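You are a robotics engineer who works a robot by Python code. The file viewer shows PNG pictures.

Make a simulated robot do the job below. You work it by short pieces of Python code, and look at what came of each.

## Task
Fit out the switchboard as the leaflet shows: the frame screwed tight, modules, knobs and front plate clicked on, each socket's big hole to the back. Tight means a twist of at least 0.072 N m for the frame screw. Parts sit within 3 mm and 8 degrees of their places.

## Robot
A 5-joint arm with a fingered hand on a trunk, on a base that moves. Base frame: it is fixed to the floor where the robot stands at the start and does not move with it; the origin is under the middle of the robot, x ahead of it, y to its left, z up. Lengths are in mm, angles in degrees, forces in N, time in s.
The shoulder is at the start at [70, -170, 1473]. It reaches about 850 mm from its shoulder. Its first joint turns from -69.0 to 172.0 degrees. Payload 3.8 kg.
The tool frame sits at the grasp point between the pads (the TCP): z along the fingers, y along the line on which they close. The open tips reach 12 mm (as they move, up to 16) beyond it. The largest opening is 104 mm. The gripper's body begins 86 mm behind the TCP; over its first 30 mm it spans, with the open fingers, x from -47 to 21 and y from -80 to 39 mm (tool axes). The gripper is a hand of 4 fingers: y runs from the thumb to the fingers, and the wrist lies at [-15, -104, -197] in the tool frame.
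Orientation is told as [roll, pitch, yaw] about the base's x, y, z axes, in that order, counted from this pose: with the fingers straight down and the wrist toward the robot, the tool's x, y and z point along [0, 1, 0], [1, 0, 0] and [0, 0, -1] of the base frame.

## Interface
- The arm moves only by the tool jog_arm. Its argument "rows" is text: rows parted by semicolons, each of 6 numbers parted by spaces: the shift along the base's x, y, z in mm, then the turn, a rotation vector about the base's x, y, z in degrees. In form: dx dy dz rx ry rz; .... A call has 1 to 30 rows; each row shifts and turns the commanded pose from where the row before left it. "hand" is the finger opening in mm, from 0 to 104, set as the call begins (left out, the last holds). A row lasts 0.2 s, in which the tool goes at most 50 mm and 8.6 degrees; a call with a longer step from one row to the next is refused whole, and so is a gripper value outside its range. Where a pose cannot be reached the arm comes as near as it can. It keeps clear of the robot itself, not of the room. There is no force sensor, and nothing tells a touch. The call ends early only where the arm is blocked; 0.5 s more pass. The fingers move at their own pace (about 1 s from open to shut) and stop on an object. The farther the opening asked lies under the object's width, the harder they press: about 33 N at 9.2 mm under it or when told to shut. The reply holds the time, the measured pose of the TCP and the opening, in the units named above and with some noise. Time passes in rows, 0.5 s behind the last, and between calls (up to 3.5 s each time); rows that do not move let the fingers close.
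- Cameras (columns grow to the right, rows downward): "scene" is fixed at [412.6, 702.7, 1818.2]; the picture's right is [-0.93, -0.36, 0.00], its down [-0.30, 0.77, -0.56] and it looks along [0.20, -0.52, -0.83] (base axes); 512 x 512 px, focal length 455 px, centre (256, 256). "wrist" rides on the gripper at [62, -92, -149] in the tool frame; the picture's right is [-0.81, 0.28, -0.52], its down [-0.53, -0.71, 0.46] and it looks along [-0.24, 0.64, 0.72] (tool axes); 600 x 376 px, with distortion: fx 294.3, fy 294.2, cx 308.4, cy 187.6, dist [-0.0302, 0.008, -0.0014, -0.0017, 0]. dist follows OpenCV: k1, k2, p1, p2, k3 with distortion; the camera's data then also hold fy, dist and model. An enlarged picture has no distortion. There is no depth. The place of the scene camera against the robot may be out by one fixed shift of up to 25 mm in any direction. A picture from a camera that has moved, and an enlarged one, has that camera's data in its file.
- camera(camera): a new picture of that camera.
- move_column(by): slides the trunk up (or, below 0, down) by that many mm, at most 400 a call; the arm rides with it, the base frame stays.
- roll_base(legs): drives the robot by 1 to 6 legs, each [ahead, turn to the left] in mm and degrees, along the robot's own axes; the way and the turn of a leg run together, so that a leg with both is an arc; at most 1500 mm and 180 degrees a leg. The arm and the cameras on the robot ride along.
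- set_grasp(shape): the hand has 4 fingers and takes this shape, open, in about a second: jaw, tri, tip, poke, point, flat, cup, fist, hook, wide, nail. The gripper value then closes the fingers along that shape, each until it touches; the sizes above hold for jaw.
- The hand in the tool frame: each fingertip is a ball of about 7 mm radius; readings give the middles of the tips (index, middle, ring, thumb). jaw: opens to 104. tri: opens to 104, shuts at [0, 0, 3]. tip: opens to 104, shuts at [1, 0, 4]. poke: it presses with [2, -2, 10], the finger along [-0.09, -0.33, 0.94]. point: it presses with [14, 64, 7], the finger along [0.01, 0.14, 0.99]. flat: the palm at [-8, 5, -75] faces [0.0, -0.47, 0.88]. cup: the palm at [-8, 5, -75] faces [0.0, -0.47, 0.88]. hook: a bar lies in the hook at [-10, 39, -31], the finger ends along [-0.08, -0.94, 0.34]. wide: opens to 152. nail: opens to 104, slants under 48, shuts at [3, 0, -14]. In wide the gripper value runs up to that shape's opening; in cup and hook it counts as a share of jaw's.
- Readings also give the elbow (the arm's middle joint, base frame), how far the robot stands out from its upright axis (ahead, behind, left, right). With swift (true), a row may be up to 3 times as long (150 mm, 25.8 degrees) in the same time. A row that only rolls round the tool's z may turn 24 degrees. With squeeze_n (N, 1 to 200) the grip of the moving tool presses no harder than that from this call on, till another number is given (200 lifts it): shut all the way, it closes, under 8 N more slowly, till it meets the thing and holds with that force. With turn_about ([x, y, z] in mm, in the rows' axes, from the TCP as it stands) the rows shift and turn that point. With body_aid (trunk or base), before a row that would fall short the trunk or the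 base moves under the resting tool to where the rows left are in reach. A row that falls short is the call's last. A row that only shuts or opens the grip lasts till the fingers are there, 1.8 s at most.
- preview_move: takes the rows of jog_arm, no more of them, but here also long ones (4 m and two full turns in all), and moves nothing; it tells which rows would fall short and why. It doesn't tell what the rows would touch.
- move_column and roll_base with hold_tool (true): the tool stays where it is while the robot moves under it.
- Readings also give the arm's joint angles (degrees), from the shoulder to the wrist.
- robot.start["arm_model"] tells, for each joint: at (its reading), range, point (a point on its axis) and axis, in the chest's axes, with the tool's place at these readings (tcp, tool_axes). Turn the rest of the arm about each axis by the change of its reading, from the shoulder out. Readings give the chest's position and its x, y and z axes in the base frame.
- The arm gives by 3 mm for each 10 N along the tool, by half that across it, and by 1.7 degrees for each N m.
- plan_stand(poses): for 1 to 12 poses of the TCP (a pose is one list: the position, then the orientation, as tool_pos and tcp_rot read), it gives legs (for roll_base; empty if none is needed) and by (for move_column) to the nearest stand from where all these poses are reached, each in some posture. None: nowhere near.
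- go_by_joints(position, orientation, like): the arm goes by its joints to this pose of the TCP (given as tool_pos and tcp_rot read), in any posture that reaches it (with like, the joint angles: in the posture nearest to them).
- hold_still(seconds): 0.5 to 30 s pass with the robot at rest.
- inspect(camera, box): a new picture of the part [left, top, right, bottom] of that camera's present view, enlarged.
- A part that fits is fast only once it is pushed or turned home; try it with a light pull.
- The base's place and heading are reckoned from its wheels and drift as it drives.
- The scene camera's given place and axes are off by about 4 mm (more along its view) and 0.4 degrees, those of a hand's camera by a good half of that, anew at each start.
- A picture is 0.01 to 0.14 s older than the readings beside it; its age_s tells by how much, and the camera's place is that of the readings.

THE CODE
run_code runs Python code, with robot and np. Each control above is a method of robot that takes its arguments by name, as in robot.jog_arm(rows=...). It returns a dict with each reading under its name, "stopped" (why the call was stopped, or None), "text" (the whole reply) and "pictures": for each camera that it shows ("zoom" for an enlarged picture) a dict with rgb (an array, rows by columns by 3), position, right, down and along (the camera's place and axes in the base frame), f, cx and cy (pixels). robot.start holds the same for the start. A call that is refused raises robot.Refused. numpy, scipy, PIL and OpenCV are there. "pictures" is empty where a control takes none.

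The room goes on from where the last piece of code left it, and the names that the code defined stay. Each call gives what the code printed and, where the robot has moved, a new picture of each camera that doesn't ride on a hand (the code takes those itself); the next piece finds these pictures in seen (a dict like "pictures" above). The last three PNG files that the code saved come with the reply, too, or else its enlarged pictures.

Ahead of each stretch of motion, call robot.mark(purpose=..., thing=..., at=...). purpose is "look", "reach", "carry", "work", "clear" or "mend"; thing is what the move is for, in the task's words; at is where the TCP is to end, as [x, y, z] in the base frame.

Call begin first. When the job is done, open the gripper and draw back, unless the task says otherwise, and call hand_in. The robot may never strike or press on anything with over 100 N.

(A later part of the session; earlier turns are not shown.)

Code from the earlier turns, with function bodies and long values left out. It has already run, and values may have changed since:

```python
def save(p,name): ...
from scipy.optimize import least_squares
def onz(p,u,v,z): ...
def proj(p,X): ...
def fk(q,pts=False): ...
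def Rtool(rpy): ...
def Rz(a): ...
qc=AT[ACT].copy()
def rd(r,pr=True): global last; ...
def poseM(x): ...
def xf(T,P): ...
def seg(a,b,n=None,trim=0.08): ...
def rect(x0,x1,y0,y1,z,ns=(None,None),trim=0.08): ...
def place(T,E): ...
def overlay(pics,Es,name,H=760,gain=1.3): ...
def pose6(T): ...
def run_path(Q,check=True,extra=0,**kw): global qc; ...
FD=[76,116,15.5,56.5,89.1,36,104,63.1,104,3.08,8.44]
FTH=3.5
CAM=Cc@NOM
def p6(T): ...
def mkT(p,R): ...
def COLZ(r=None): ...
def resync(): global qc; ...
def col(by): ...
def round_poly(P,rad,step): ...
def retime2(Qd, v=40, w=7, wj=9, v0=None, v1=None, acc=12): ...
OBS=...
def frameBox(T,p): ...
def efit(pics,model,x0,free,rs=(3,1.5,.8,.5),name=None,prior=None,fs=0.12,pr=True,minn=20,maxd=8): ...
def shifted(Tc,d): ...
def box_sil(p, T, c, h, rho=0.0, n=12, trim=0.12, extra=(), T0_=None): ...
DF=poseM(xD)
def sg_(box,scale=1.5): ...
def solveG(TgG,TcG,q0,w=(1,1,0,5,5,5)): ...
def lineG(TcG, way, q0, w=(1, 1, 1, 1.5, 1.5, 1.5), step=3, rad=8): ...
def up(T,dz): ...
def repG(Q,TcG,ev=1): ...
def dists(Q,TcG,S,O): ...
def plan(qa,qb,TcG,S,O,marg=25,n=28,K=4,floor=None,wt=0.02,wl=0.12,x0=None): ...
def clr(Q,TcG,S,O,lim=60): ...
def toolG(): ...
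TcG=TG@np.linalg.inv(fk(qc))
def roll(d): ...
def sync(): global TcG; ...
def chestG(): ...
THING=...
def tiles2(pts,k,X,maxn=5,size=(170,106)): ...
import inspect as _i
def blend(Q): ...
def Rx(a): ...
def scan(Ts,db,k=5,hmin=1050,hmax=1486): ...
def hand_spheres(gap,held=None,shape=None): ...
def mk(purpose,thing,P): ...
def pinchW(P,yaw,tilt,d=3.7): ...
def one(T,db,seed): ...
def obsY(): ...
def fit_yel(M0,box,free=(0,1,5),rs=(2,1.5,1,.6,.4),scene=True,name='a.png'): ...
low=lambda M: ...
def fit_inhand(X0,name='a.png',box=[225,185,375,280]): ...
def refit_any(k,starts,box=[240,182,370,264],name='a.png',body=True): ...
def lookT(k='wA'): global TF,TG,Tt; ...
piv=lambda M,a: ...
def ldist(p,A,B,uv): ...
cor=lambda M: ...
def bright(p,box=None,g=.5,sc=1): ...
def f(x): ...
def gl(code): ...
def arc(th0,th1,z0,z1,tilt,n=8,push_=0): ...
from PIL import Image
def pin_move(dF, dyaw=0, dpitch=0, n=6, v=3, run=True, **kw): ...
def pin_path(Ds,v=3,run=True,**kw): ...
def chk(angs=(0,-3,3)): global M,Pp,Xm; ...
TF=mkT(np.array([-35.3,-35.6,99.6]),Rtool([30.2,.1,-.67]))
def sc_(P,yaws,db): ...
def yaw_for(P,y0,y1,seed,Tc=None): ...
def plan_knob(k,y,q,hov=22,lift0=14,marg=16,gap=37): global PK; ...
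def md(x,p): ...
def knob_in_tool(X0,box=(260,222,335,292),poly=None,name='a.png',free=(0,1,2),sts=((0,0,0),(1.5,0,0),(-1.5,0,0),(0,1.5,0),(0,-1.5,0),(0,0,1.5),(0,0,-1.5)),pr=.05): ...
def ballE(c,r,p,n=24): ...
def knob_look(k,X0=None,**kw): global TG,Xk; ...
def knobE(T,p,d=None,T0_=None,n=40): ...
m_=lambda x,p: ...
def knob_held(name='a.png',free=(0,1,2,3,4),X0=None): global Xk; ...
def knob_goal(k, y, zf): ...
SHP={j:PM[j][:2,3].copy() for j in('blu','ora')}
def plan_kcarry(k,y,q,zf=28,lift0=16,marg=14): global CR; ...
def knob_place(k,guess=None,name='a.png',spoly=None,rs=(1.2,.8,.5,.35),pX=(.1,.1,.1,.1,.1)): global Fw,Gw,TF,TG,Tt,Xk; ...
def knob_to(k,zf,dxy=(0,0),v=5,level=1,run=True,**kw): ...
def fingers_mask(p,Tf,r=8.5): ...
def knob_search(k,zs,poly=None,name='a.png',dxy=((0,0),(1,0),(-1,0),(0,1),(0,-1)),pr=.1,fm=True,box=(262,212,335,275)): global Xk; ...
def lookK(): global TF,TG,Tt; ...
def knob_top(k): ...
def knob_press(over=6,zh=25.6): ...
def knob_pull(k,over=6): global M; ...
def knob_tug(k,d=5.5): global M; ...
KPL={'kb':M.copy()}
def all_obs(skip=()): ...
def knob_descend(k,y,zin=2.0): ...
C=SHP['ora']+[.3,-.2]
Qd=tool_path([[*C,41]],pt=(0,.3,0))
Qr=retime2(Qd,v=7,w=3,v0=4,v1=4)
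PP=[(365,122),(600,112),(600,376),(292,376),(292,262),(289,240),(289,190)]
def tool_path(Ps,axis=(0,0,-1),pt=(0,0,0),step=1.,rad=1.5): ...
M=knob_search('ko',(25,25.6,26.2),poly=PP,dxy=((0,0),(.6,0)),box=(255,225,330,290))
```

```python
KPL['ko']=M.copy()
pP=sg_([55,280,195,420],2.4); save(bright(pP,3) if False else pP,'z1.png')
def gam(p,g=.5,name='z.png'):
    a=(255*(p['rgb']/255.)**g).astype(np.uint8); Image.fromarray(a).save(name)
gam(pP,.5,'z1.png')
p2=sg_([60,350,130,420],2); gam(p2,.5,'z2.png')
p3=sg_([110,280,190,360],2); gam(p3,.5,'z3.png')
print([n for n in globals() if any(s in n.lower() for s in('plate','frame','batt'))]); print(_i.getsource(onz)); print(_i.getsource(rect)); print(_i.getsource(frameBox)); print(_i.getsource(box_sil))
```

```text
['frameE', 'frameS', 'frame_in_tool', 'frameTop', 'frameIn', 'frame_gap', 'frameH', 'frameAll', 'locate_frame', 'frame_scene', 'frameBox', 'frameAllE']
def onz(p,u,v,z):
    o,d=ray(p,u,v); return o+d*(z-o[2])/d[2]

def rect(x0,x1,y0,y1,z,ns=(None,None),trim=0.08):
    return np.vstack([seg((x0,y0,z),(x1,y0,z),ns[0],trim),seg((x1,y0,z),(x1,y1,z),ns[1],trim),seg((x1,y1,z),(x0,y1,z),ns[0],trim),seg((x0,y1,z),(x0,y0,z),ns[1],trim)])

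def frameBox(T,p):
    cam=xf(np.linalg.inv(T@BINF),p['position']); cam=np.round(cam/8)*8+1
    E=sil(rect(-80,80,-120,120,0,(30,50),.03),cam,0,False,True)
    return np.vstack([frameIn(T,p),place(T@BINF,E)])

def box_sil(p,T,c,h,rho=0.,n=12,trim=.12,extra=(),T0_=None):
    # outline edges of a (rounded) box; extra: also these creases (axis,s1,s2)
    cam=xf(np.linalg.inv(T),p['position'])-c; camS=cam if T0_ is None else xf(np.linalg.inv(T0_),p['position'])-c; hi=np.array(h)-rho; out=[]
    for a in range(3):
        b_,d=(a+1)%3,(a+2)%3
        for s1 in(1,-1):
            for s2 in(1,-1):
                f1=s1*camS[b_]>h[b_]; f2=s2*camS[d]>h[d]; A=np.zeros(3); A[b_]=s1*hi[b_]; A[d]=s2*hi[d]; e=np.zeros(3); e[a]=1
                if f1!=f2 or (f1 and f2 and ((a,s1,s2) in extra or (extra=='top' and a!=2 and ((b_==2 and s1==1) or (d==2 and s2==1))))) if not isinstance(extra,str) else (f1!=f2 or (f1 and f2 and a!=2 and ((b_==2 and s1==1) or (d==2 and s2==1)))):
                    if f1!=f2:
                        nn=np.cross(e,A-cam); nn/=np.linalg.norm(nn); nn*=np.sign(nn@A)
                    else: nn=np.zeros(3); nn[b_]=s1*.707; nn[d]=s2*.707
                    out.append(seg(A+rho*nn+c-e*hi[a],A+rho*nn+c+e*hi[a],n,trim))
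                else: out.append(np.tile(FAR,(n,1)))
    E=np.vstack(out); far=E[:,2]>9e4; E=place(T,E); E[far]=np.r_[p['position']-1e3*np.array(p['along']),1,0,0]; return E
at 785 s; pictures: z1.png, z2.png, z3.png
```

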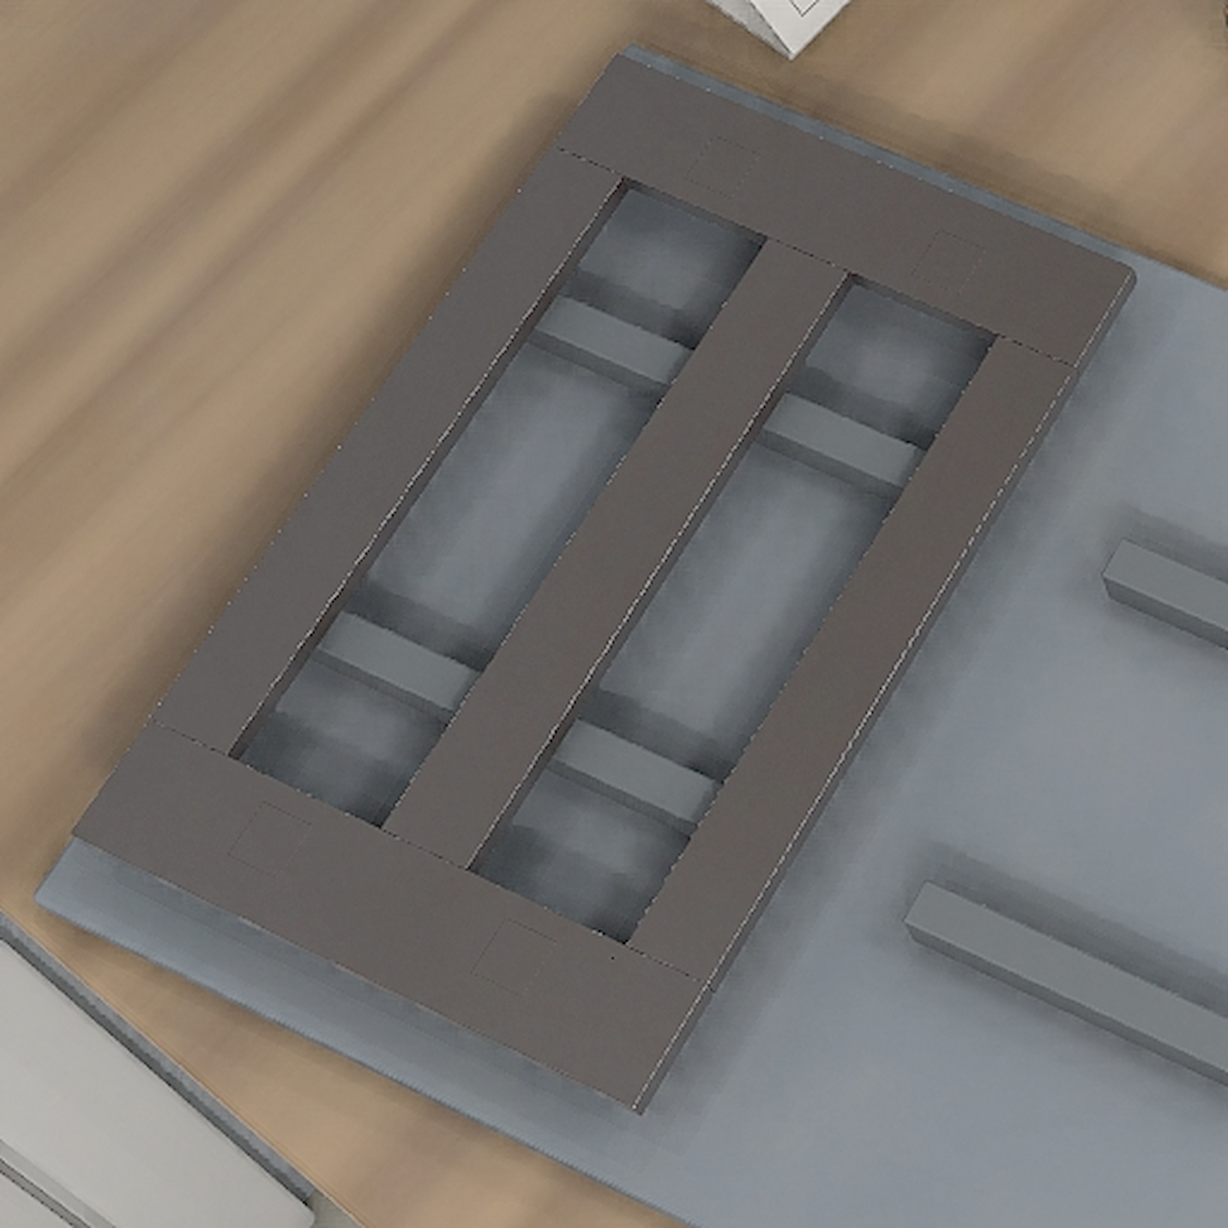

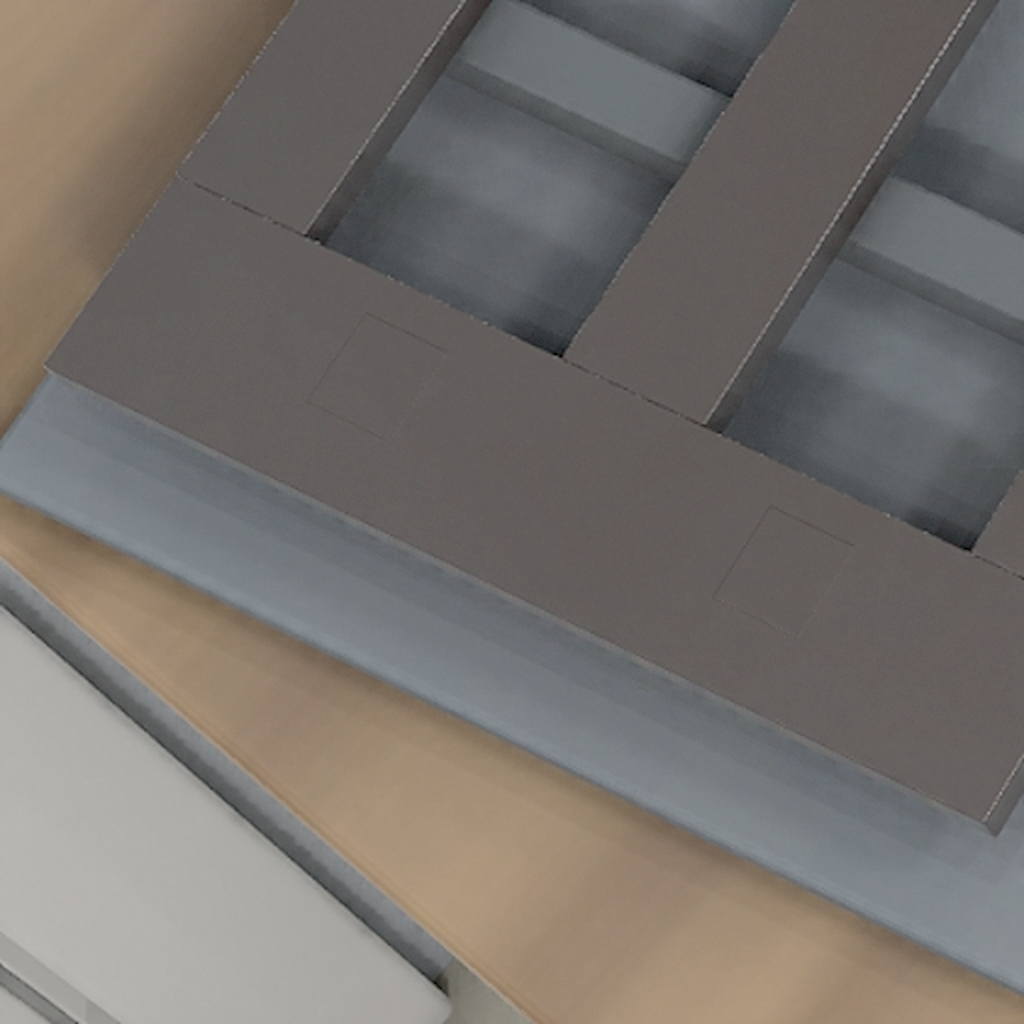

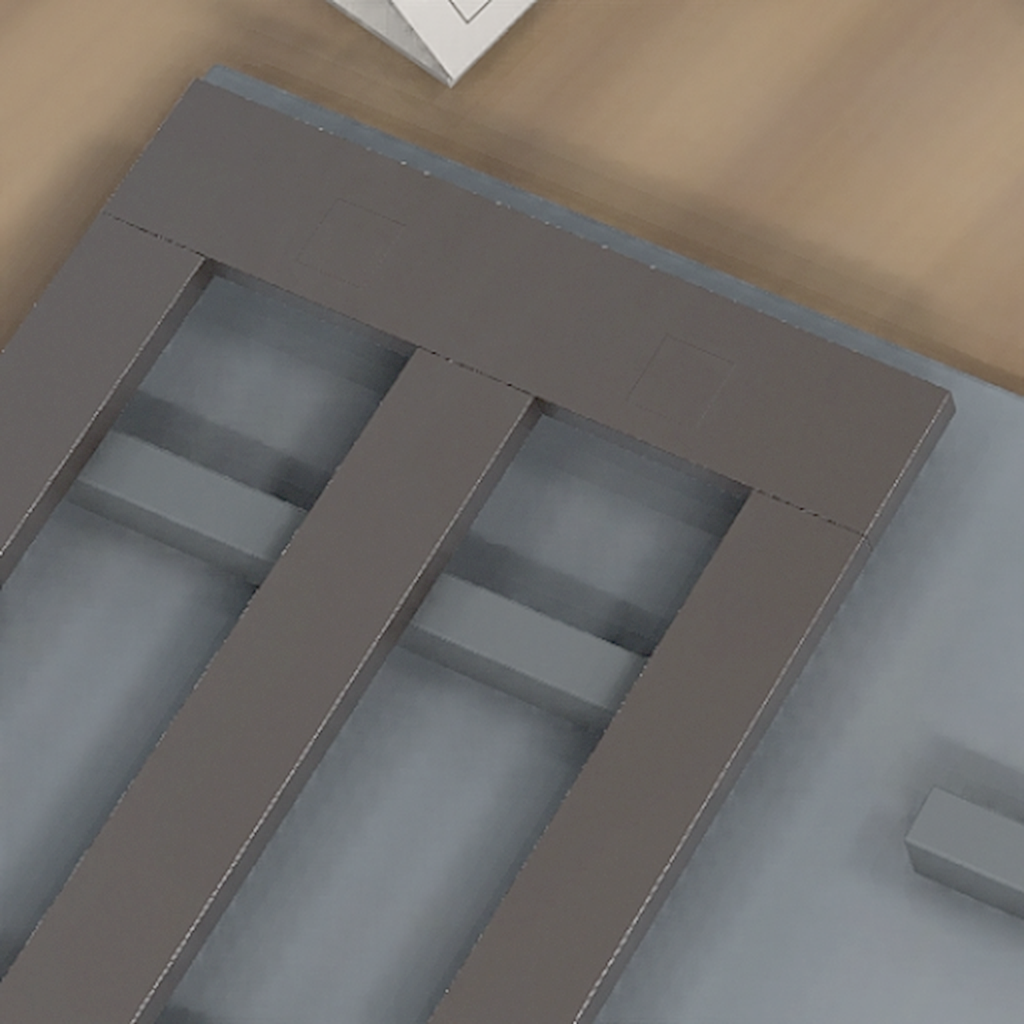

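```python
s_=pP['rgb'].shape[0]/1228
cs=[(620,55),(1128,267),(636,1107),(72,830)]; wn=[(622,177),(765,236),(385,828),(230,755)]; wn2=[(848,273),(998,334),(627,943),(468,866)]
for z in(-27,-22):
    C=np.array([onz(pP,u*s_,v*s_,z) for u,v in cs]); W1=np.array([onz(pP,u*s_,v*s_,z) for u,v in wn]); W2=np.array([onz(pP,u*s_,v*s_,z) for u,v in wn2]); c=C.mean(0); d=(C[3]-C[0])+(C[2]-C[1]); yw=np.degrees(np.arctan2(d[1],d[0]))-90
    Tp_=mkT(c,Rz(yw)); Ti=np.linalg.inv(Tp_); print(z,c.round(1),round(yw,2)); print(xf(Ti,C)[:,:2].round(1).tolist(),xf(Ti,W1)[:,:2].round(1).tolist(),xf(Ti,W2)[:,:2].round(1).tolist())
    print('squares',[xf(Ti,onz(pP,u*s_,v*s_,z))[:2].round(1).tolist() for u,v in((724,167),(948,260),(270,840),(514,958))])
# empty batten's end: top and bottom corners
for a,b in(((1103,574),(1109,598)),((906,918),(915,939))):
    B=onz(pP,b[0]*s_,b[1]*s_,-45.8); print(B.round(1),[(h,(proj(pP,np.array([B+[0,0,h],B]))[0]/s_).round(0).tolist()) for h in(10,12,14,16)],a)
```

```text
-27 [116.1 347.7 -27. ] 12.12
[[81.6, -123.2], [-81.6, -122.6], [-83.2, 123.4], [83.2, 122.4]] [[59.6, -90.4], [13.8, -90.7], [12.0, 90.3], [58.8, 90.3]] [[-12.9, -90.2], [-59.4, -90.7], [-59.3, 90.5], [-12.5, 90.0]]
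squares [[35.5, -104.5], [-35.7, -104.6], [36.5, 104.5], [-36.0, 104.9]]
-22 [113.6 348.6 -22. ] 12.12
[[81.1, -122.6], [-81.1, -122.0], [-82.8, 122.8], [82.8, 121.8]] [[59.3, -89.9], [13.7, -90.2], [11.9, 89.8], [58.5, 89.8]] [[-12.8, -89.7], [-59.1, -90.3], [-59.0, 90.0], [-12.4, 89.6]]
squares [[35.4, -103.9], [-35.5, -104.1], [36.3, 103.9], [-35.8, 104.3]]
[ 10.2 281.5 -45.8] [(10, [1104.0, 583.0]), (12, [1103.0, 580.0]), (14, [1102.0, 577.0]), (16, [1101.0, 574.0])] (1103, 574)
[-10.6 378.7 -45.8] [(10, [908.0, 926.0]), (12, [907.0, 923.0]), (14, [905.0, 921.0]), (16, [904.0, 918.0])] (906, 918)
at 785 s; pictures: none, as the robot has not moved
```

```python
print(FD,FTH)
PD=[82.,122.5,12.8,59.2,90.3,8.]   # half width, half length, window from/to, window half length, thickness
def plateE(T,p,d=None,T0_=None,tops=True):
    W,L,a,b,l,th=PD if d is None else d; T0_=T if T0_ is None else T0_; cam=xf(np.linalg.inv(T0_),np.array(p['position'],float)); E=[]
    def side(P,Q,nrm,n,fixed):
        vis=(cam[:2]-np.array(fixed))@np.array(nrm)>0
        E.append(seg((*P,-th if vis else 0),(*Q,-th if vis else 0),n,.05))
        if vis and tops: E.append(seg((*P,0),(*Q,0),n//2,.05))
    for s in(1,-1):
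        side((s*W,-L),(s*W,L),(s,0),50,(s*82,0)); side((-W,s*L),(W,s*L),(0,s),34,(0,s*122))
        side((s*a,-l),(s*a,l),(s,0),40,(s*13,0)); side((s*b,-l),(s*b,l),(-s,0),40,(s*59,0))
        for t in(1,-1): side((s*(a+3),t*l),(s*(b-3),t*l),(0,-t),12,(0,t*90))
    return place(T,np.vstack(E))
tl=[sg_(b,1.5) for b in([60,335,130,405],[95,345,165,415],[90,280,160,350],[125,290,195,360],[90,315,160,385])]
for t in tl: t['rgb']=(255*(t['rgb']/255.)**.6).astype(np.uint8)
P0=mkT(np.array([113.6,348.6,-22]),Rz(12.12))
def md(x,p): return plateE(P0@poseM(np.r_[x[:3],0,0,x[3]]),p,np.array(PD)+np.array([x[4],x[5],-x[6],x[6],x[7],x[8]]),P0)
x=efit(tl,md,np.zeros(9),(0,1,3,4,5,6,7),rs=(2,1.2,.8)); x=efit(tl,md,x,range(9),rs=(.8,.6,.4)); overlay([tl[0],tl[3]],[md(x,p) for p in(tl[0],tl[3])],'a.png',H=760)
```

```text
[76, 116, 15.5, 56.5, 89.1, 36, 104, 63.1, 104, 3.08, 8.44] 3.5
fit [-0.03 -0.13  0.   -0.15  0.85 -0.29  0.2   0.32  0.  ] n 763 inl 695 rms 0.127 sd [0.01 0.02 0.01 0.02 0.04 0.01 0.02]
fit [ 0.19 -0.28 -0.86 -0.12  1.06 -0.18  0.05  0.33 -0.8 ] n 767 inl 738 rms 0.091 sd [0.09 0.06 0.21 0.01 0.02 0.04 0.01 0.03 0.04]
at 785 s; pictures: a.png
```

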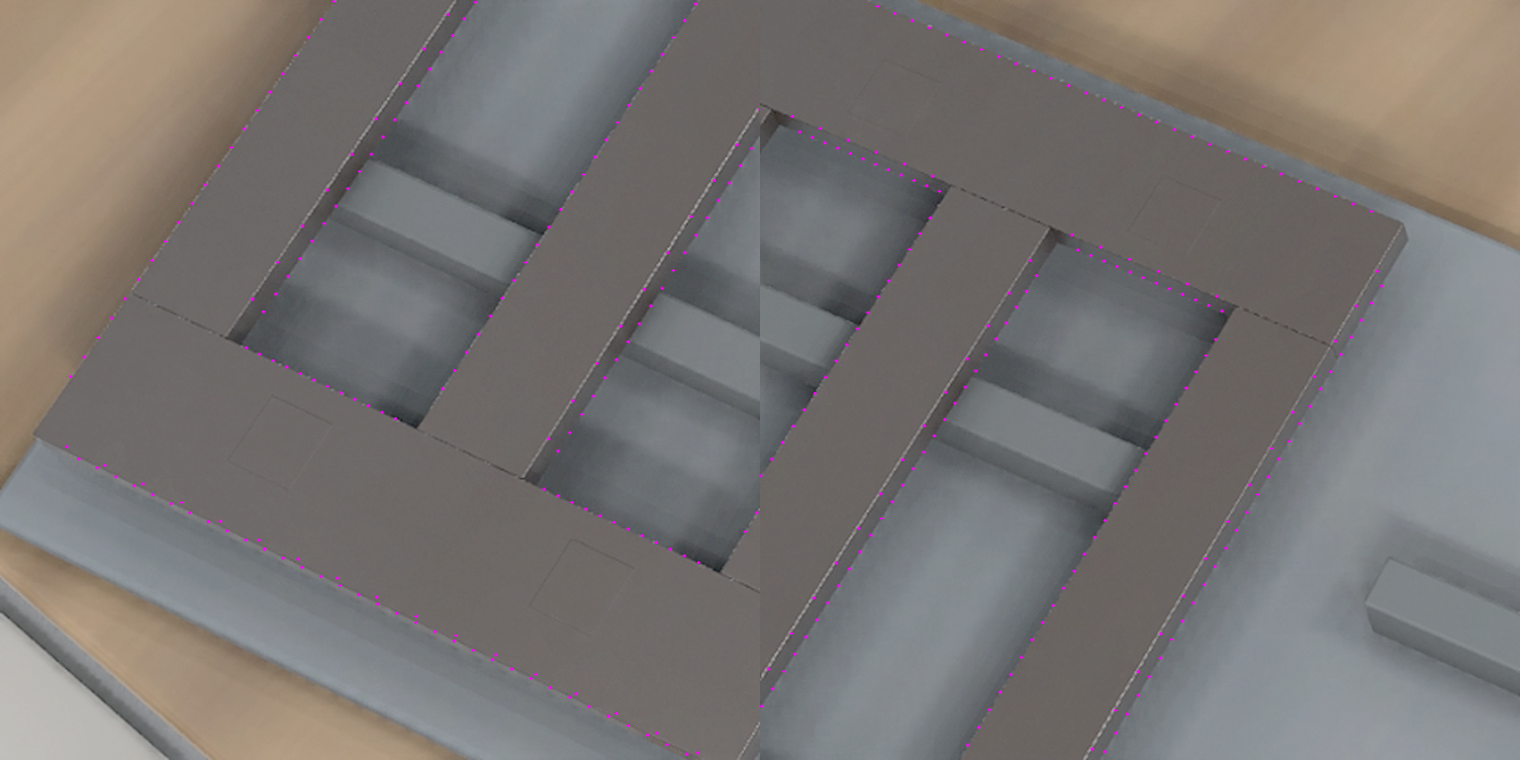

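```python
PD=[83.,122.8,12.75,59.25,90.65,7.1]; PG=P0@poseM(np.r_[x[:3],0,0,x[3]]); print(p6(PG)); print(OBS)
YG=-15.
def plate_tool(P,yc=YG,zt=0.): return P@mkT(np.array([0,yc,zt]),Rtool([0,0,0]))
Tc0=chestG(); h0=COLZ(); print(h0,Tc0[:3,3])
Tpk=plate_tool(PG); Tpl=DF@mkT(np.array([0,YG,23.5]),Rtool([0,0,0])); Tpl2=DF@mkT(np.array([0,YG,23.5]),Rtool([-4,0,0]))
for db in range(60,401,20):
    Q_,h_,m_=scan([Tpk,Tpl,Tpl2],db,k=10,hmax=1520); print(db,' | '.join('%s h%d m%d'%(q.round(0).astype(int),h,m) if m>=0 else '-' for q,h,m in zip(Q_,h_,m_)))
```

```text
[113.85 348.37 -22.86   0.     0.    12.  ]
{'block': ([193.6, -350, -10], [35, 95, 36], -9.4), 'yellow': ([188, -392, 128], [21, 21, 53], -13), 'chuck': ([180, -390, 62], [22, 12, 18], -9.4), 'red': ([200.7, -308, 92], [15, 15, 60], 0), 'box': ([0, 0, -20], [80, 120, 20], 0), 'leaf': ([215, 0, 30], [22, 215, 80], 0), 'leaf2': ([270, 0, 130], [35, 215, 110], 0), 'table': ([100, 0, -100], [285, 505, 54], 0)}
1396.0 [-501.89 -372.45  543.77]
60 - | [-17  38  95 -83 102] h1425 m32 | [-14  37  93 -86  98] h1423 m28
80 - | [-21  39  96 -81 104] h1433 m34 | [-18  38  94 -84 100] h1434 m30
100 - | [-24  40  97 -79 106] h1439 m36 | [-21  38  95 -82 102] h1442 m32
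120 - | [-28  40  98 -77 109] h1443 m37 | [-25  39  95 -80 104] h1449 m34
140 - | [-31  41  99 -76 112] h1446 m34 | [-28  39  96 -78 106] h1453 m36
160 [ 43  41  59 -85  52] h1132 m29 | [-35  43 101 -74 114] h1446 m30 | [-32  40  97 -77 109] h1456 m34
180 [ 35  39  52 -72  58] h1240 m43 | [-39  44 102 -73 118] h1444 m26 | [-35  41  99 -75 111] h1457 m30
200 [ 30  38  49 -65  61] h1290 m46 | [-44  46 104 -72 121] h1440 m22 | [-39  42 100 -74 114] h1455 m26
220 [ 27  37  46 -60  63] h1326 m44 | [-49  48 107 -71 126] h1433 m17 | [-43  44 102 -73 117] h1452 m22
240 [ 24  37  45 -56  65] h1356 m42 | [-54  52 109 -70 131] h1422 m11 | [-48  46 104 -72 121] h1446 m18
260 [ 21  37  44 -52  67] h1381 m41 | [-61  57 113 -69 139] h1407 m4 | [-53  48 106 -71 125] h1438 m13
280 [ 18  36  43 -49  69] h1402 m40 | - | [-59  52 109 -70 131] h1425 m7
300 [ 15  36  42 -46  70] h1420 m39 | - | -
320 [ 13  36  41 -44  72] h1436 m39 | - | -
340 [ 10  36  41 -41  73] h1450 m39 | - | -
360 [  7  36  41 -39  75] h1462 m39 | - | -
380 [  4  36  42 -37  77] h1472 m39 | - | -
400 [  1  36  43 -36  78] h1480 m40 | - | -
at 785 s; pictures: none, as the robot has not moved
```

```python
print('leaf corner',onz(pP,790*s_,57*s_,-48.8).round())
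resync(); Tc=chestG(); db=215
Tpk=plate_tool(PG,zt=0.2); q,e=solveG(Tpk,shifted(Tc,db),np.array([27,37,46,-60,63.])); print(q.round(1),e.round(2))
dh=e[2]; TcP=up(shifted(Tc,db),dh); qh=lineG(TcP,[Tpk,up(Tpk,24)],q)[-1]; print(qh.round(1),pose6(TcP@fk(qh)))
S=hand_spheres(40); O=all_obs(); O['plate']=([PG[0,3],PG[1,3],-34],[83,123,11.5],12)
Qa=lineG(Tc,[up(Tc@fk(qc),12)],qc,step=2); Qb=plan(Qa[-1],qh,Tc,S,O,marg=22); repG(Qb,Tc,10); clr(Qb,Tc,S,O,50)
D={}
for b in np.linspace(0,db,25):
    for j,v in dists([qh],shifted(Tc,b),S,O).items(): D[j]=min(D.get(j,1e9),v[0])
print('roll',{j:int(v) for j,v in D.items() if v<70})
print({k:v for k,v in last.items() if k not in('text','pictures')})
```

```text
leaf corner [195. 210. -49.]
[ 27.6  37.5  47.  -61.3  62.8] [  0.     0.   -77.39  -0.     0.    -0.  ]
[ 26.4  38.6  53.1 -66.8  63.1] [116.92 334.     1.18  -0.79  -0.93  11.5 ]
[ -14.   37.  106. -100.  106.] [-46. -71.  44.] [ -0.3  -0.1 -10.2]
[ -10.   39.  104. -100.  100.] [-31. -39.  65.] [ 0.3 -1.3 -6.5]
[ -4.  39.  97. -96.  96.] [ -5. -12.  65.] [-0.1 -1.8 -5. ]
[  1.  39.  87. -91.  91.] [24. 12. 56.] [-0.7 -1.5 -4. ]
[  7.  39.  80. -86.  86.] [46. 37. 59.] [-0.6 -1.3 -1.7]
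[ 12.  39.  75. -82.  80.] [64. 63. 70.] [-0.3 -1.5  1.5]
[ 17.  39.  67. -77.  75.] [83. 85. 73.] [-0.3 -1.1  4.3]
[ 22.  39.  59. -72.  69.] [ 99. 102.  72.] [-0.6 -0.7  7.5]
[ 26.  39.  53. -67.  63.] [112. 119.  78.] [-0.8 -0.9 11.5]
[ 26.  39.  53. -67.  63.] [112. 119.  78.] [-0.8 -0.9 11.5]
{'box': 27, 'leaf': 28, 'pwB': 28, 'psB': 33, 'psA': 31, 'pwC': 30, 'pblk': 25, 'pgrn': 26, 'pyel': 39, 'pwD': 32, 'pblu': 26, 'pwA': 24, 'pora': 11, 'kkb': 24, 'kko': 11}
roll {'box': 61, 'leaf': 26, 'leaf2': 66, 'psB': 68}
{'stopped': None, 'clock': 785.2, 'tool_pos': [579.1, 59.2, 884.8], 'tcp_rot': [-0.4, 0.5, -24.2], 'finger_gap': 20.5, 'shape': 'tri', 'fingertips': [[8.2, 16.4, 4.5], [-8.6, 14.9, 2.7], [-25.2, -6.1, -60.1], [-0.4, -17.1, 2.6]], 'joint angles': [-14.2, 36.3, 0.0, 103.7, 0.0, -97.8, 105.4], 'elbow': [428.3, -189.2, 1121.5], "joints allow a turn about the tool's z of": [10.0, -20.0], 'trunk travel left (down, up)': [-848.0, 92.0], 'robot x, y, heading': [59.0, -124.4, 74.6], 'stands out': [408.0, 272.0, 309.0, 506.0], 'chest position': [60.9, -121.3, 1395.5], 'chest axes': [[0.2642, 0.9645, 0.0], [-0.9645, 0.2642, 0.0001], [0.0001, -0.0001, 1.0]]}
at 785 s; pictures: none, as the robot has not moved
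```

```python
Qb=plan(Qa[-1],qh,Tc,S,O,marg=22,K=2,wt=.01); repG(Qb,Tc,10); clr(Qb,Tc,S,O,30)
THING['plate']='front plate'
mk('reach',THING['plate'],Tpk[:3,3])
Qr=retime2(blend(np.vstack([Qa,Qb[1:]])),v=36,w=8,v0=6,v1=8); run_path(np.vstack([[Qr[0]],Qr]),hand=40,squeeze_n=15)
roll(db); resync(); Tc=chestG(); print(Tc[:3,3],pose6(toolG()))
q,e=solveG(Tpk,Tc,q); print(q.round(1),e.round(2))
w=robot.camera(camera='wrist')['pictures']['wrist']; Image.fromarray((255*(w['rgb']/255.)**.6).astype(np.uint8)).resize((1200,752)).save('w.png')
```

```text
[ -14.   37.  106. -100.  106.] [-46. -71.  44.] [ -0.3  -0.1 -10.2]
[ -8.  39. 102. -98. 101.] [-19. -28.  64.] [ 2.  -1.5 -7.5]
[ -2.  40.  96. -94.  97.] [ 8.  9. 79.] [ 3.2 -2.6 -5.3]
[  3.  40.  89. -90.  91.] [34. 36. 84.] [ 2.9 -2.9 -3.5]
[  9.  40.  80. -86.  85.] [55. 54. 77.] [ 1.4 -2.2 -1.5]
[ 14.  39.  71. -80.  79.] [72. 68. 66.] [-0.3 -0.9  1. ]
[ 18.  38.  63. -76.  74.] [85. 83. 61.] [-1.3 -0.   4.2]
[ 22.  38.  57. -71.  68.] [ 98. 100.  65.] [-1.4 -0.   7.8]
[ 26.  39.  53. -67.  63.] [112. 119.  78.] [-0.8 -0.9 11.5]
[ 26.  39.  53. -67.  63.] [112. 119.  78.] [-0.8 -0.9 11.5]
{'box': 27, 'leaf': 28, 'pwC': 27, 'pblk': 25, 'pgrn': 26, 'pblu': 26, 'pwA': 22, 'pora': 11, 'kkb': 25, 'kko': 11}
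t 789.3 tcp [777.1, 204.8, 932.2] [-1.0, -1.3, -2.5] gap 39.5 q [ 26.1  38.6  53.9 -67.4  63.3] base [59.0, -124.4, 74.6] chest [61.3, -121.3, 1395.5]  
   cmd [778.55 205.53 933.04  -0.9   -1.22  -2.54] dq [-0.33 -0.01  0.83 -0.56  0.18]
t 791.3 tcp [836.3, 417.1, 931.8] [-1.0, -1.3, -2.5] gap 39.5 q [ 26.1  38.6  53.8 -67.3  63.3] base [119.0, 87.6, 74.7] chest [121.9, 91.4, 1393.0]  
[-494.36 -151.3   541.36] [116.74 338.16  77.78  -0.89  -0.95  11.52]
[ 26.2  37.3  47.4 -60.5  63.7] [  0.     0.   -64.83  -0.     0.    -0.  ]
at 791 s; pictures: scene, w.png
```

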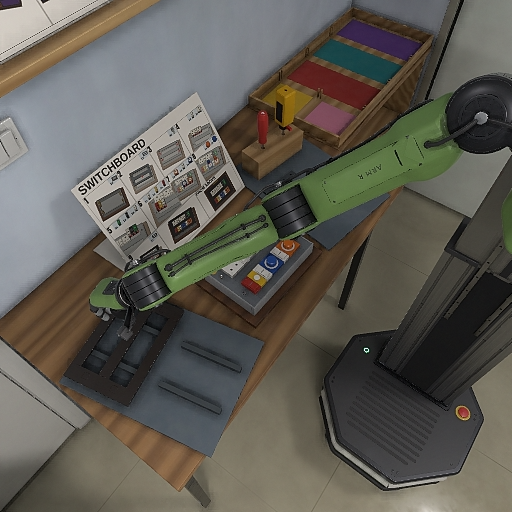

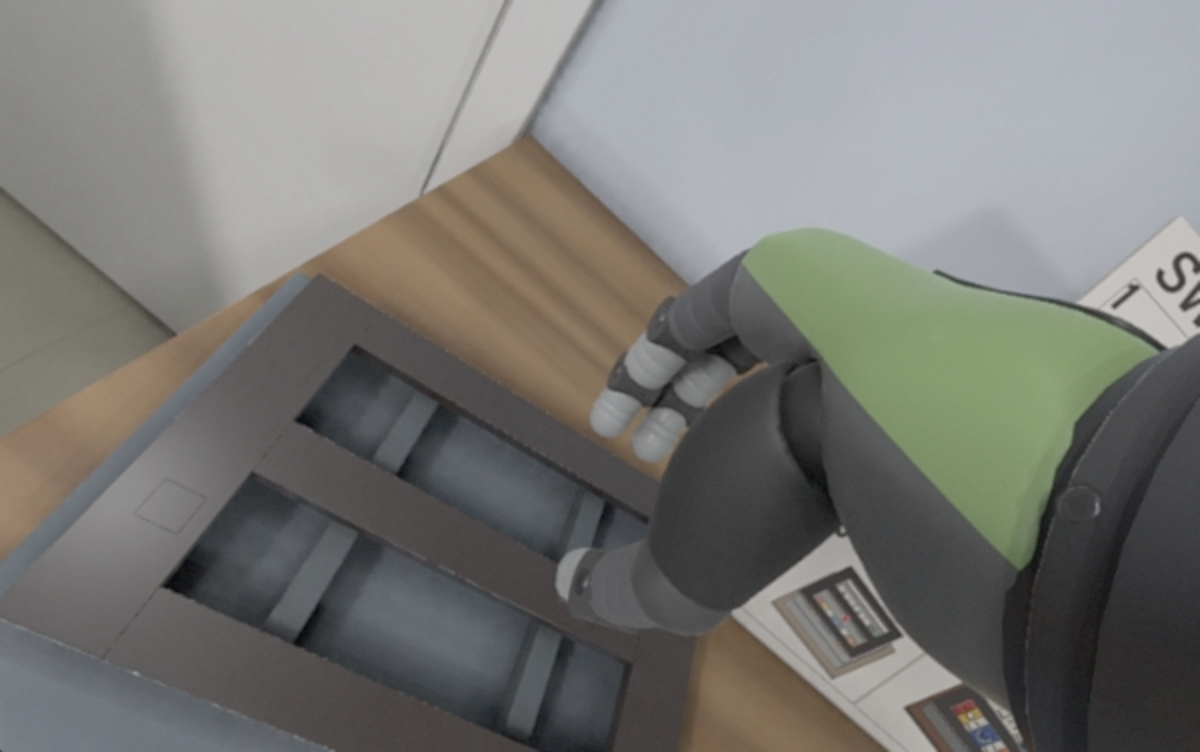

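```python
def boost(p,g=.55): p['rgb']=(255*(p['rgb']/255.)**g).astype(np.uint8); return p
CC={'position':CAM[:3,3],'along':CAM[:3,2]}
def plate_tiles(X,n=6): return [boost(t) for t in tiles2(plateE(X,CC)[:,:3],None,None,n)]
def plate_wrist(X0,rs=(4,3,2,1,.5),name='a.png',n=6,pr=.3,sts=((0,0,0),(2,0,0),(-2,0,0),(0,2,0),(0,-2,0),(0,0,2),(0,0,-2))):
    ps=plate_tiles(X0,n); res=[]; md=lambda x,p:plateE(X0@poseM(x),p,None,X0)
    for i,d in enumerate(sts):
        try: x=efit(ps,md,np.r_[d,0,0,0.],(0,1,2,5),rs=rs,pr=False,maxd=12); x=efit(ps,md,x,range(6),rs=(.8,.6,.4),prior=lambda y:y[3:5]*pr,pr=False,maxd=12); res.append((efit.n,x,efit.sd))
        except RuntimeError: continue
        if i==2 and len(res)==3 and np.ptp([r[1][:3] for r in res],axis=0).max()<.15: break
    res.sort(key=lambda r:-r[0]); x=res[0][1]; print('plate fit',x.round(2),[r[0] for r in res],'sd',res[0][2])
    if name: overlay(ps[:2],[md(x,p) for p in ps[:2]],name,H=480,gain=1)
    return X0@poseM(x)
Tr=toolG(); Xp=plate_wrist(np.linalg.inv(Tr)@PG); TG=PG@np.linalg.inv(Xp); print(pose6(Tr),pose6(TG))
sync(); q,e=solveG(Tpk,TcG,q); print(q.round(1),e.round(2)); print(pose6(TcG))
```

```text
plate fit [1.86 0.2  1.64 0.19 0.48 0.09] [468, 468, 464, 462, 452, 449, 305] sd [0.02 0.04 0.04 0.03 0.03 0.01]
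[116.74 338.16  77.78  -0.89  -0.95  11.52] [114.08 337.73  76.17  -1.08  -1.43  11.43]
[ 27.9  37.   43.8 -58.2  62.8] [  0.    -0.   -59.91   0.     0.     0.  ]
[-503.25 -151.2   536.77 -179.88    0.19  178.63]
at 791 s; pictures: a.png
```

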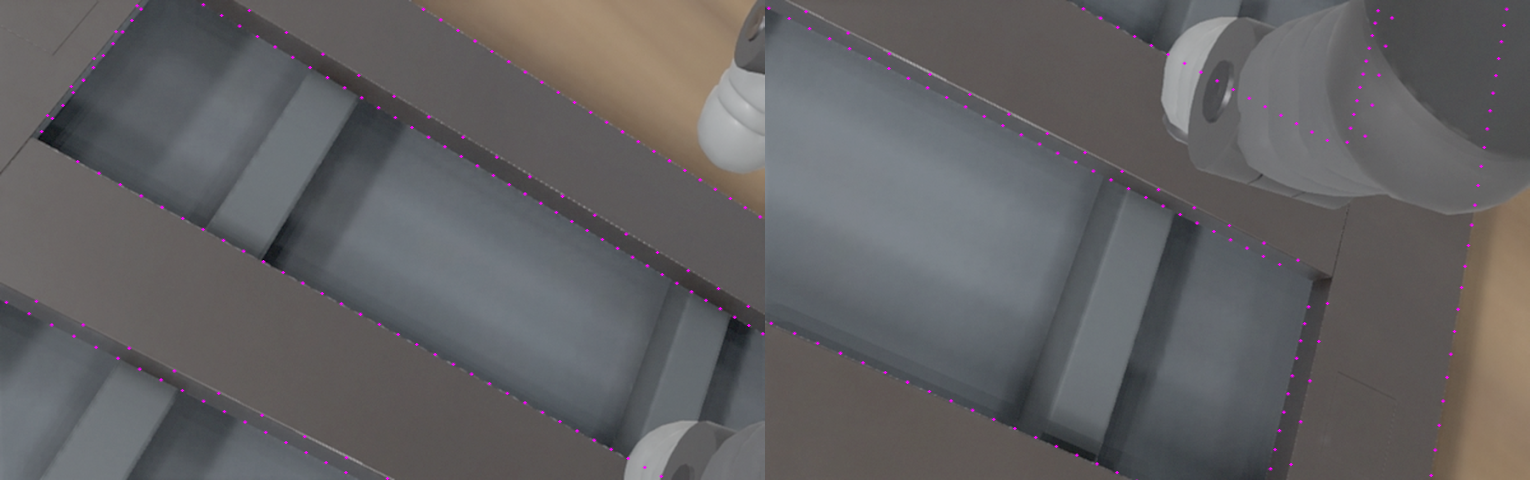

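```python
col(-62); TG=up(TG,-62); Xp=plate_wrist(np.linalg.inv(TG)@PG,pr=.5); TG=PG@np.linalg.inv(Xp); print(pose6(toolG()),pose6(TG))
sync(); q,e=solveG(Tpk,TcG,q); print(q.round(1),e.round(2)); print(pose6(TcG))
Qd=lineG(TcG,[up(Tpk,16),Tpk],qc,step=1.5,rad=6); print('end',pose6(TcG@fk(Qd[-1])))
```

```text
t 792.7 tcp [836.3, 416.1, 871.2] [-0.9, -1.2, -2.6] gap 39.5 q [ 26.   38.7  54.  -67.4  63.4] base [119.0, 87.6, 74.7] chest [120.5, 90.4, 1333.4]  
plate fit [-0.08  1.65 -2.02 -0.09  0.06  0.02] [300, 297, 283] sd [0.02 0.04 0.04 0.04 0.04 0.02]
[117.86 338.38  17.4   -0.88  -1.09  11.59] [114.47 336.06  16.16  -0.99  -1.49  11.41]
[ 28.1  37.1  44.1 -58.8  62.7] [ 0.    0.   -2.29 -0.    0.   -0.  ]
[-502.64 -153.44  476.07 -179.94    0.13  178.68]
end [116.97 333.66 -22.64   0.09   0.1   12.06]
at 793 s; pictures: scene, a.png
```

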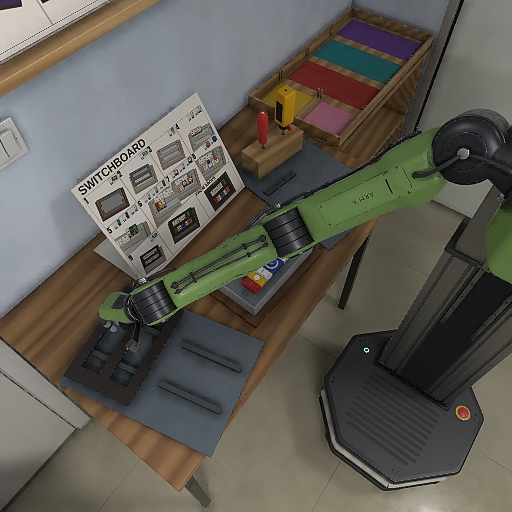

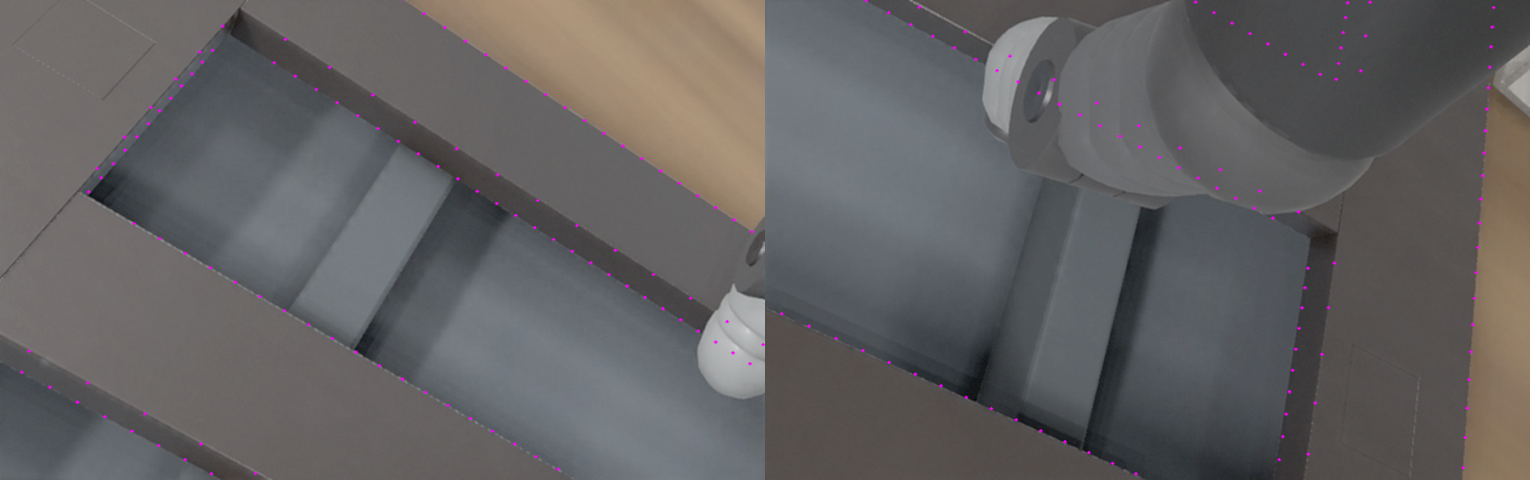

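```python
Tpk=plate_tool(PG,zt=0); Qd=lineG(TcG,[up(Tpk,16),Tpk],qc,step=1.5,rad=6); run_path(retime2(Qd,v=11,w=3,v0=7,v1=3))
Xp=plate_wrist(np.linalg.inv(TcG@fk(qc))@PG,pr=.5); TG=PG@np.linalg.inv(Xp); print('tool on plate',pose6(np.linalg.inv(Xp)),last['fingertips'])
```

```text
t 794.2 tcp [838.7, 414.2, 831.0] [0.2, 0.2, -1.8] gap 39.5 q [ 28.3  36.9  43.  -57.7  62.5] base [119.0, 87.6, 74.7] chest [120.8, 90.5, 1333.3]  
   cmd [838.56 414.53 833.4    0.19   0.24  -1.9 ] dq [ 0.03 -0.08 -0.33  0.41 -0.09]
plate fit [ 0.   -0.51  1.7  -0.09  0.   -0.12] [205, 197, 196] sd [0.02 0.04 0.03 0.04 0.03 0.02]
tool on plate [  0.02 -14.52  -1.7    0.18   0.1    0.18] [[8.7, 27.3, 4.9], [-8.5, 28.0, 4.5], [-25.6, -7.1, -55.2], [-0.4, -28.2, 2.8]]
at 794 s; pictures: scene, a.png
```

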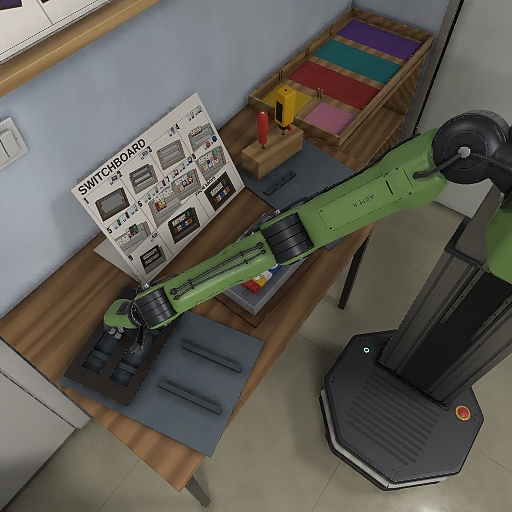

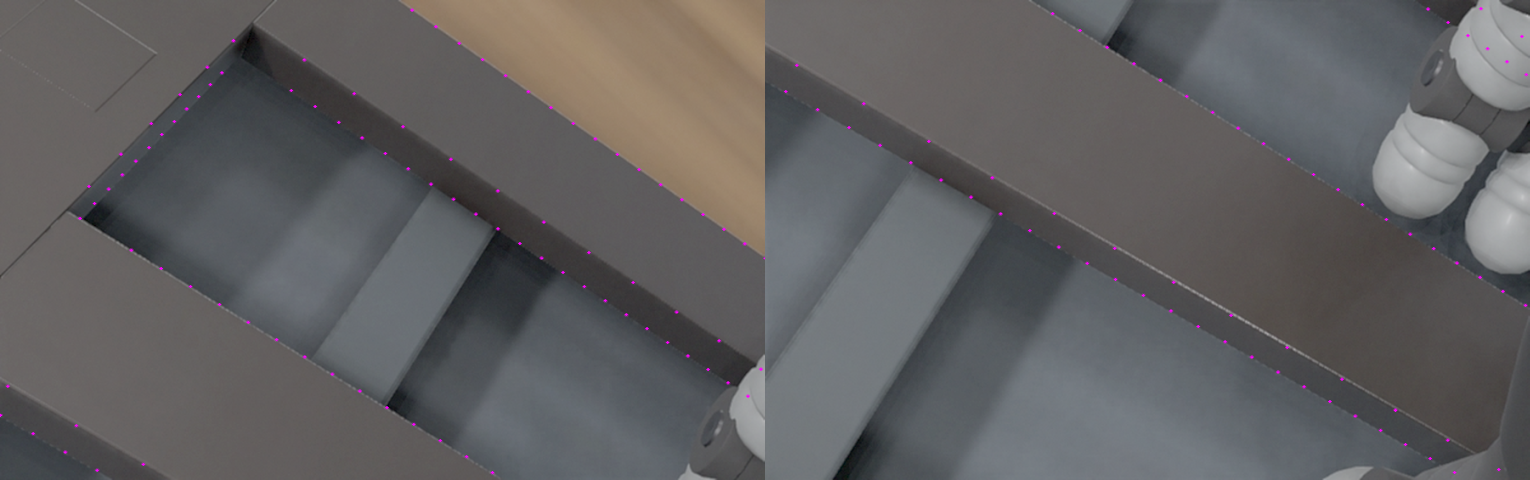

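```python
sync(); A=TcG@fk(qc); Qd=lineG(TcG,[mkT(PG[:3,:3]@np.array([0,-.4,1.5]),np.eye(3))@A],qc,step=.5,rad=1)
run_path(np.array([Qd[0],Qd[-1]]),extra=2,hand=14,squeeze_n=14); print(last['fingertips'])
Xp=plate_wrist(np.linalg.inv(TcG@fk(qc))@PG,pr=.3,rs=(2,1.2,.8,.5)); print('tool on plate',pose6(np.linalg.inv(Xp)))
```

```text
t 795.8 tcp [838.3, 415.3, 833.2] [0.1, 0.1, -1.9] gap 18.9 q [ 28.2  37.   43.4 -58.1  62.6] base [119.0, 87.6, 74.7] chest [120.9, 90.7, 1333.3]  
   cmd [838.31 414.41 833.16   0.15   0.18  -1.8 ] dq [ 0.13  0.   -0.2   0.06 -0.  ]
[[8.8, 15.7, 3.7], [-8.8, 16.9, 3.6], [-25.2, -6.5, -62.7], [0.1, -19.0, 2.9]]
plate fit [-1.87  1.37 -0.16  0.01 -0.07 -0.12] [216, 204, 199, 199, 197, 162, 141] sd [0.02 0.04 0.05 0.04 0.04 0.03]
tool on plate [  1.93 -16.25  -0.06   0.09   0.08   0.25]
at 796 s; pictures: scene, a.png
```

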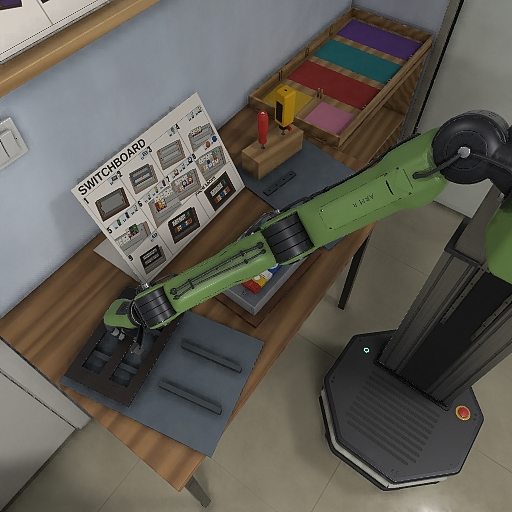

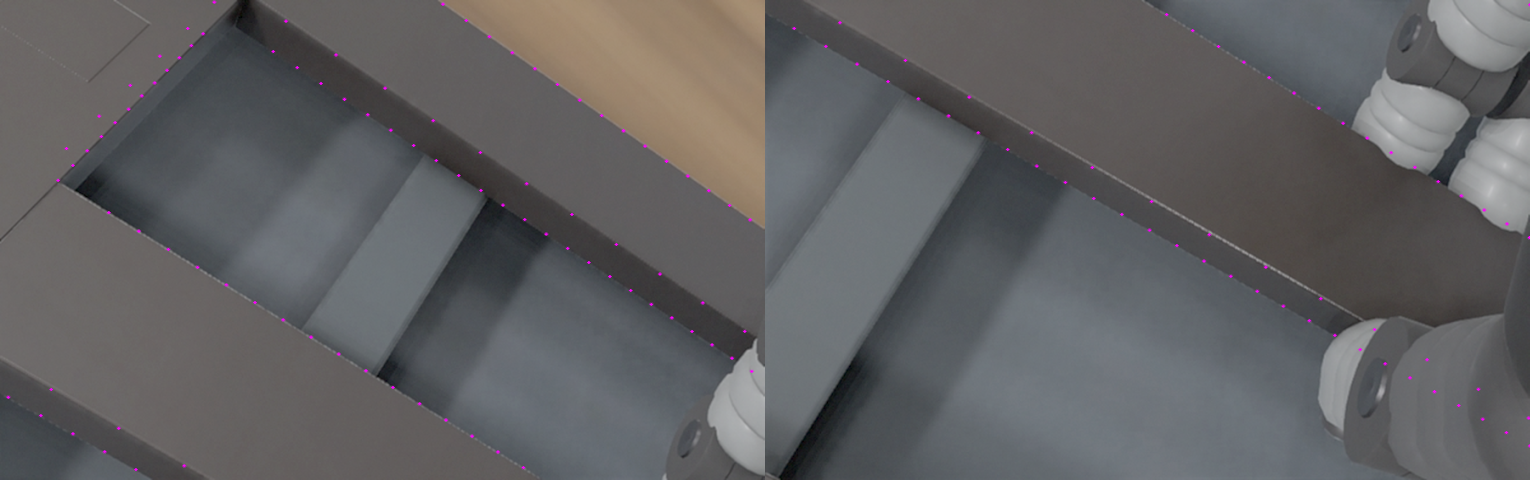

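```python
Xp=plate_wrist(Xp@poseM([0,-2.4,0,0,0,0]),pr=.3,rs=(1,.8,.5),sts=((0,0,0),(0,.6,0),(0,-.6,0)),name=None); print('tool on plate',pose6(np.linalg.inv(Xp))); TG=PG@np.linalg.inv(Xp); sync()
Tc0=TcG.copy(); h0=COLZ(); print(h0)
for r_ in(0,-2,-4,-6): print(r_,one(DF@mkT(np.array([0,YG,23.5]),Rtool([r_,0,0])),0,(-43,44,102,-73,117)))
Xp0=Xp.copy()
```

```text
plate fit [-0.03  0.36  0.1  -0.05  0.01 -0.04] [209, 206, 204] sd [0.02 0.04 0.04 0.04 0.03 0.02]
tool on plate [  1.97 -14.21  -0.17   0.14   0.07   0.29]
1333.0
0 [-48  47 106 -70 125] h1439 m18
-2 [-45  45 103 -71 120] h1450 m21
-4 [-42  43 101 -72 117] h1459 m23
-6 [-40  41  99 -73 113] h1466 m25
at 796 s; pictures: 4352_zoom.png, 4353_zoom.png, 4354_zoom.png
```

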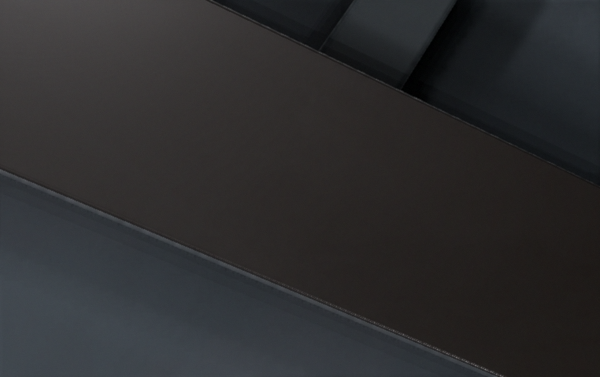

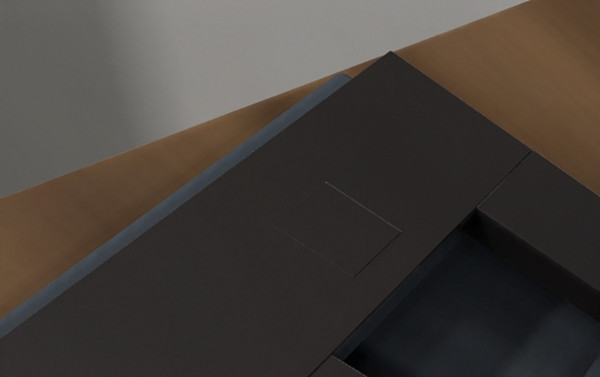

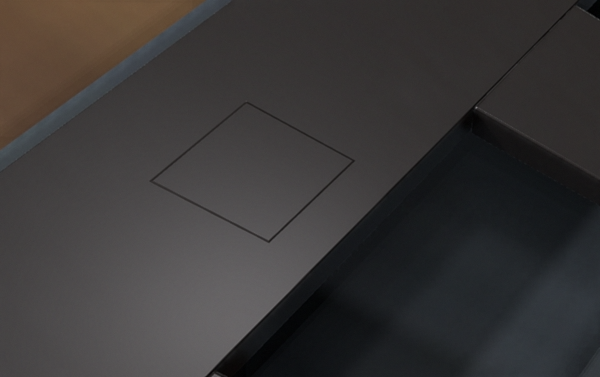

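```python
mk('carry','front plate to the box',xf(DF,[0,YG,23.5]))
col(25); TG=up(TG,25); print(last['fingertips'])
def plate_held(name='a.png'):
    global Xp
    best=None
    for a in(0,-2,-4):
        X0=Xp@mkT(np.array([0,YG,-3.5]),Rx(a))@mkT(-np.array([0,YG,-3.5]),np.eye(3)) if a else Xp
        if a==0: ps=plate_tiles(X0,6)
        md=lambda x,p:plateE(X0@poseM(x),p,None,X0)
        try: x=efit(ps,md,np.zeros(6),range(6),rs=(2,1.2,.8,.6,.4),prior=lambda y:y*[.3,.5,.1,.05,.1,.1],pr=False,maxd=12)
        except RuntimeError: continue
        print(efit.n,pose6(np.linalg.inv(X0@poseM(x))))
        if best is None or efit.n>best[0]: best=(efit.n,X0@poseM(x),[md(x,p) for p in ps[:2]])
    if name: overlay(ps[:2],best[2],name,H=480,gain=1)
    Xp=best[1]; print('tool on plate',pose6(np.linalg.inv(Xp)))
plate_held()
```

```text
t 796.8 tcp [839.2, 413.5, 858.5] [0.0, 0.2, -2.0] gap 18.8 q [ 28.   37.2  44.3 -58.9  62.6] base [119.0, 87.6, 74.7] chest [120.7, 91.6, 1354.1]  
[[8.8, 15.7, 3.7], [-8.5, 15.7, 4.0], [-25.9, -4.5, -65.1], [0.1, -19.0, 2.9]]
204 [  1.96 -14.41   0.03   1.82  -0.43  -0.38]
192 [  1.96 -14.38   0.03   1.8   -0.45  -0.39]
168 [  2.12 -12.23  -0.25   2.11  -0.47  -0.21]
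tool on plate [  1.96 -14.41   0.03   1.82  -0.43  -0.38]
at 797 s; pictures: scene, a.png
```

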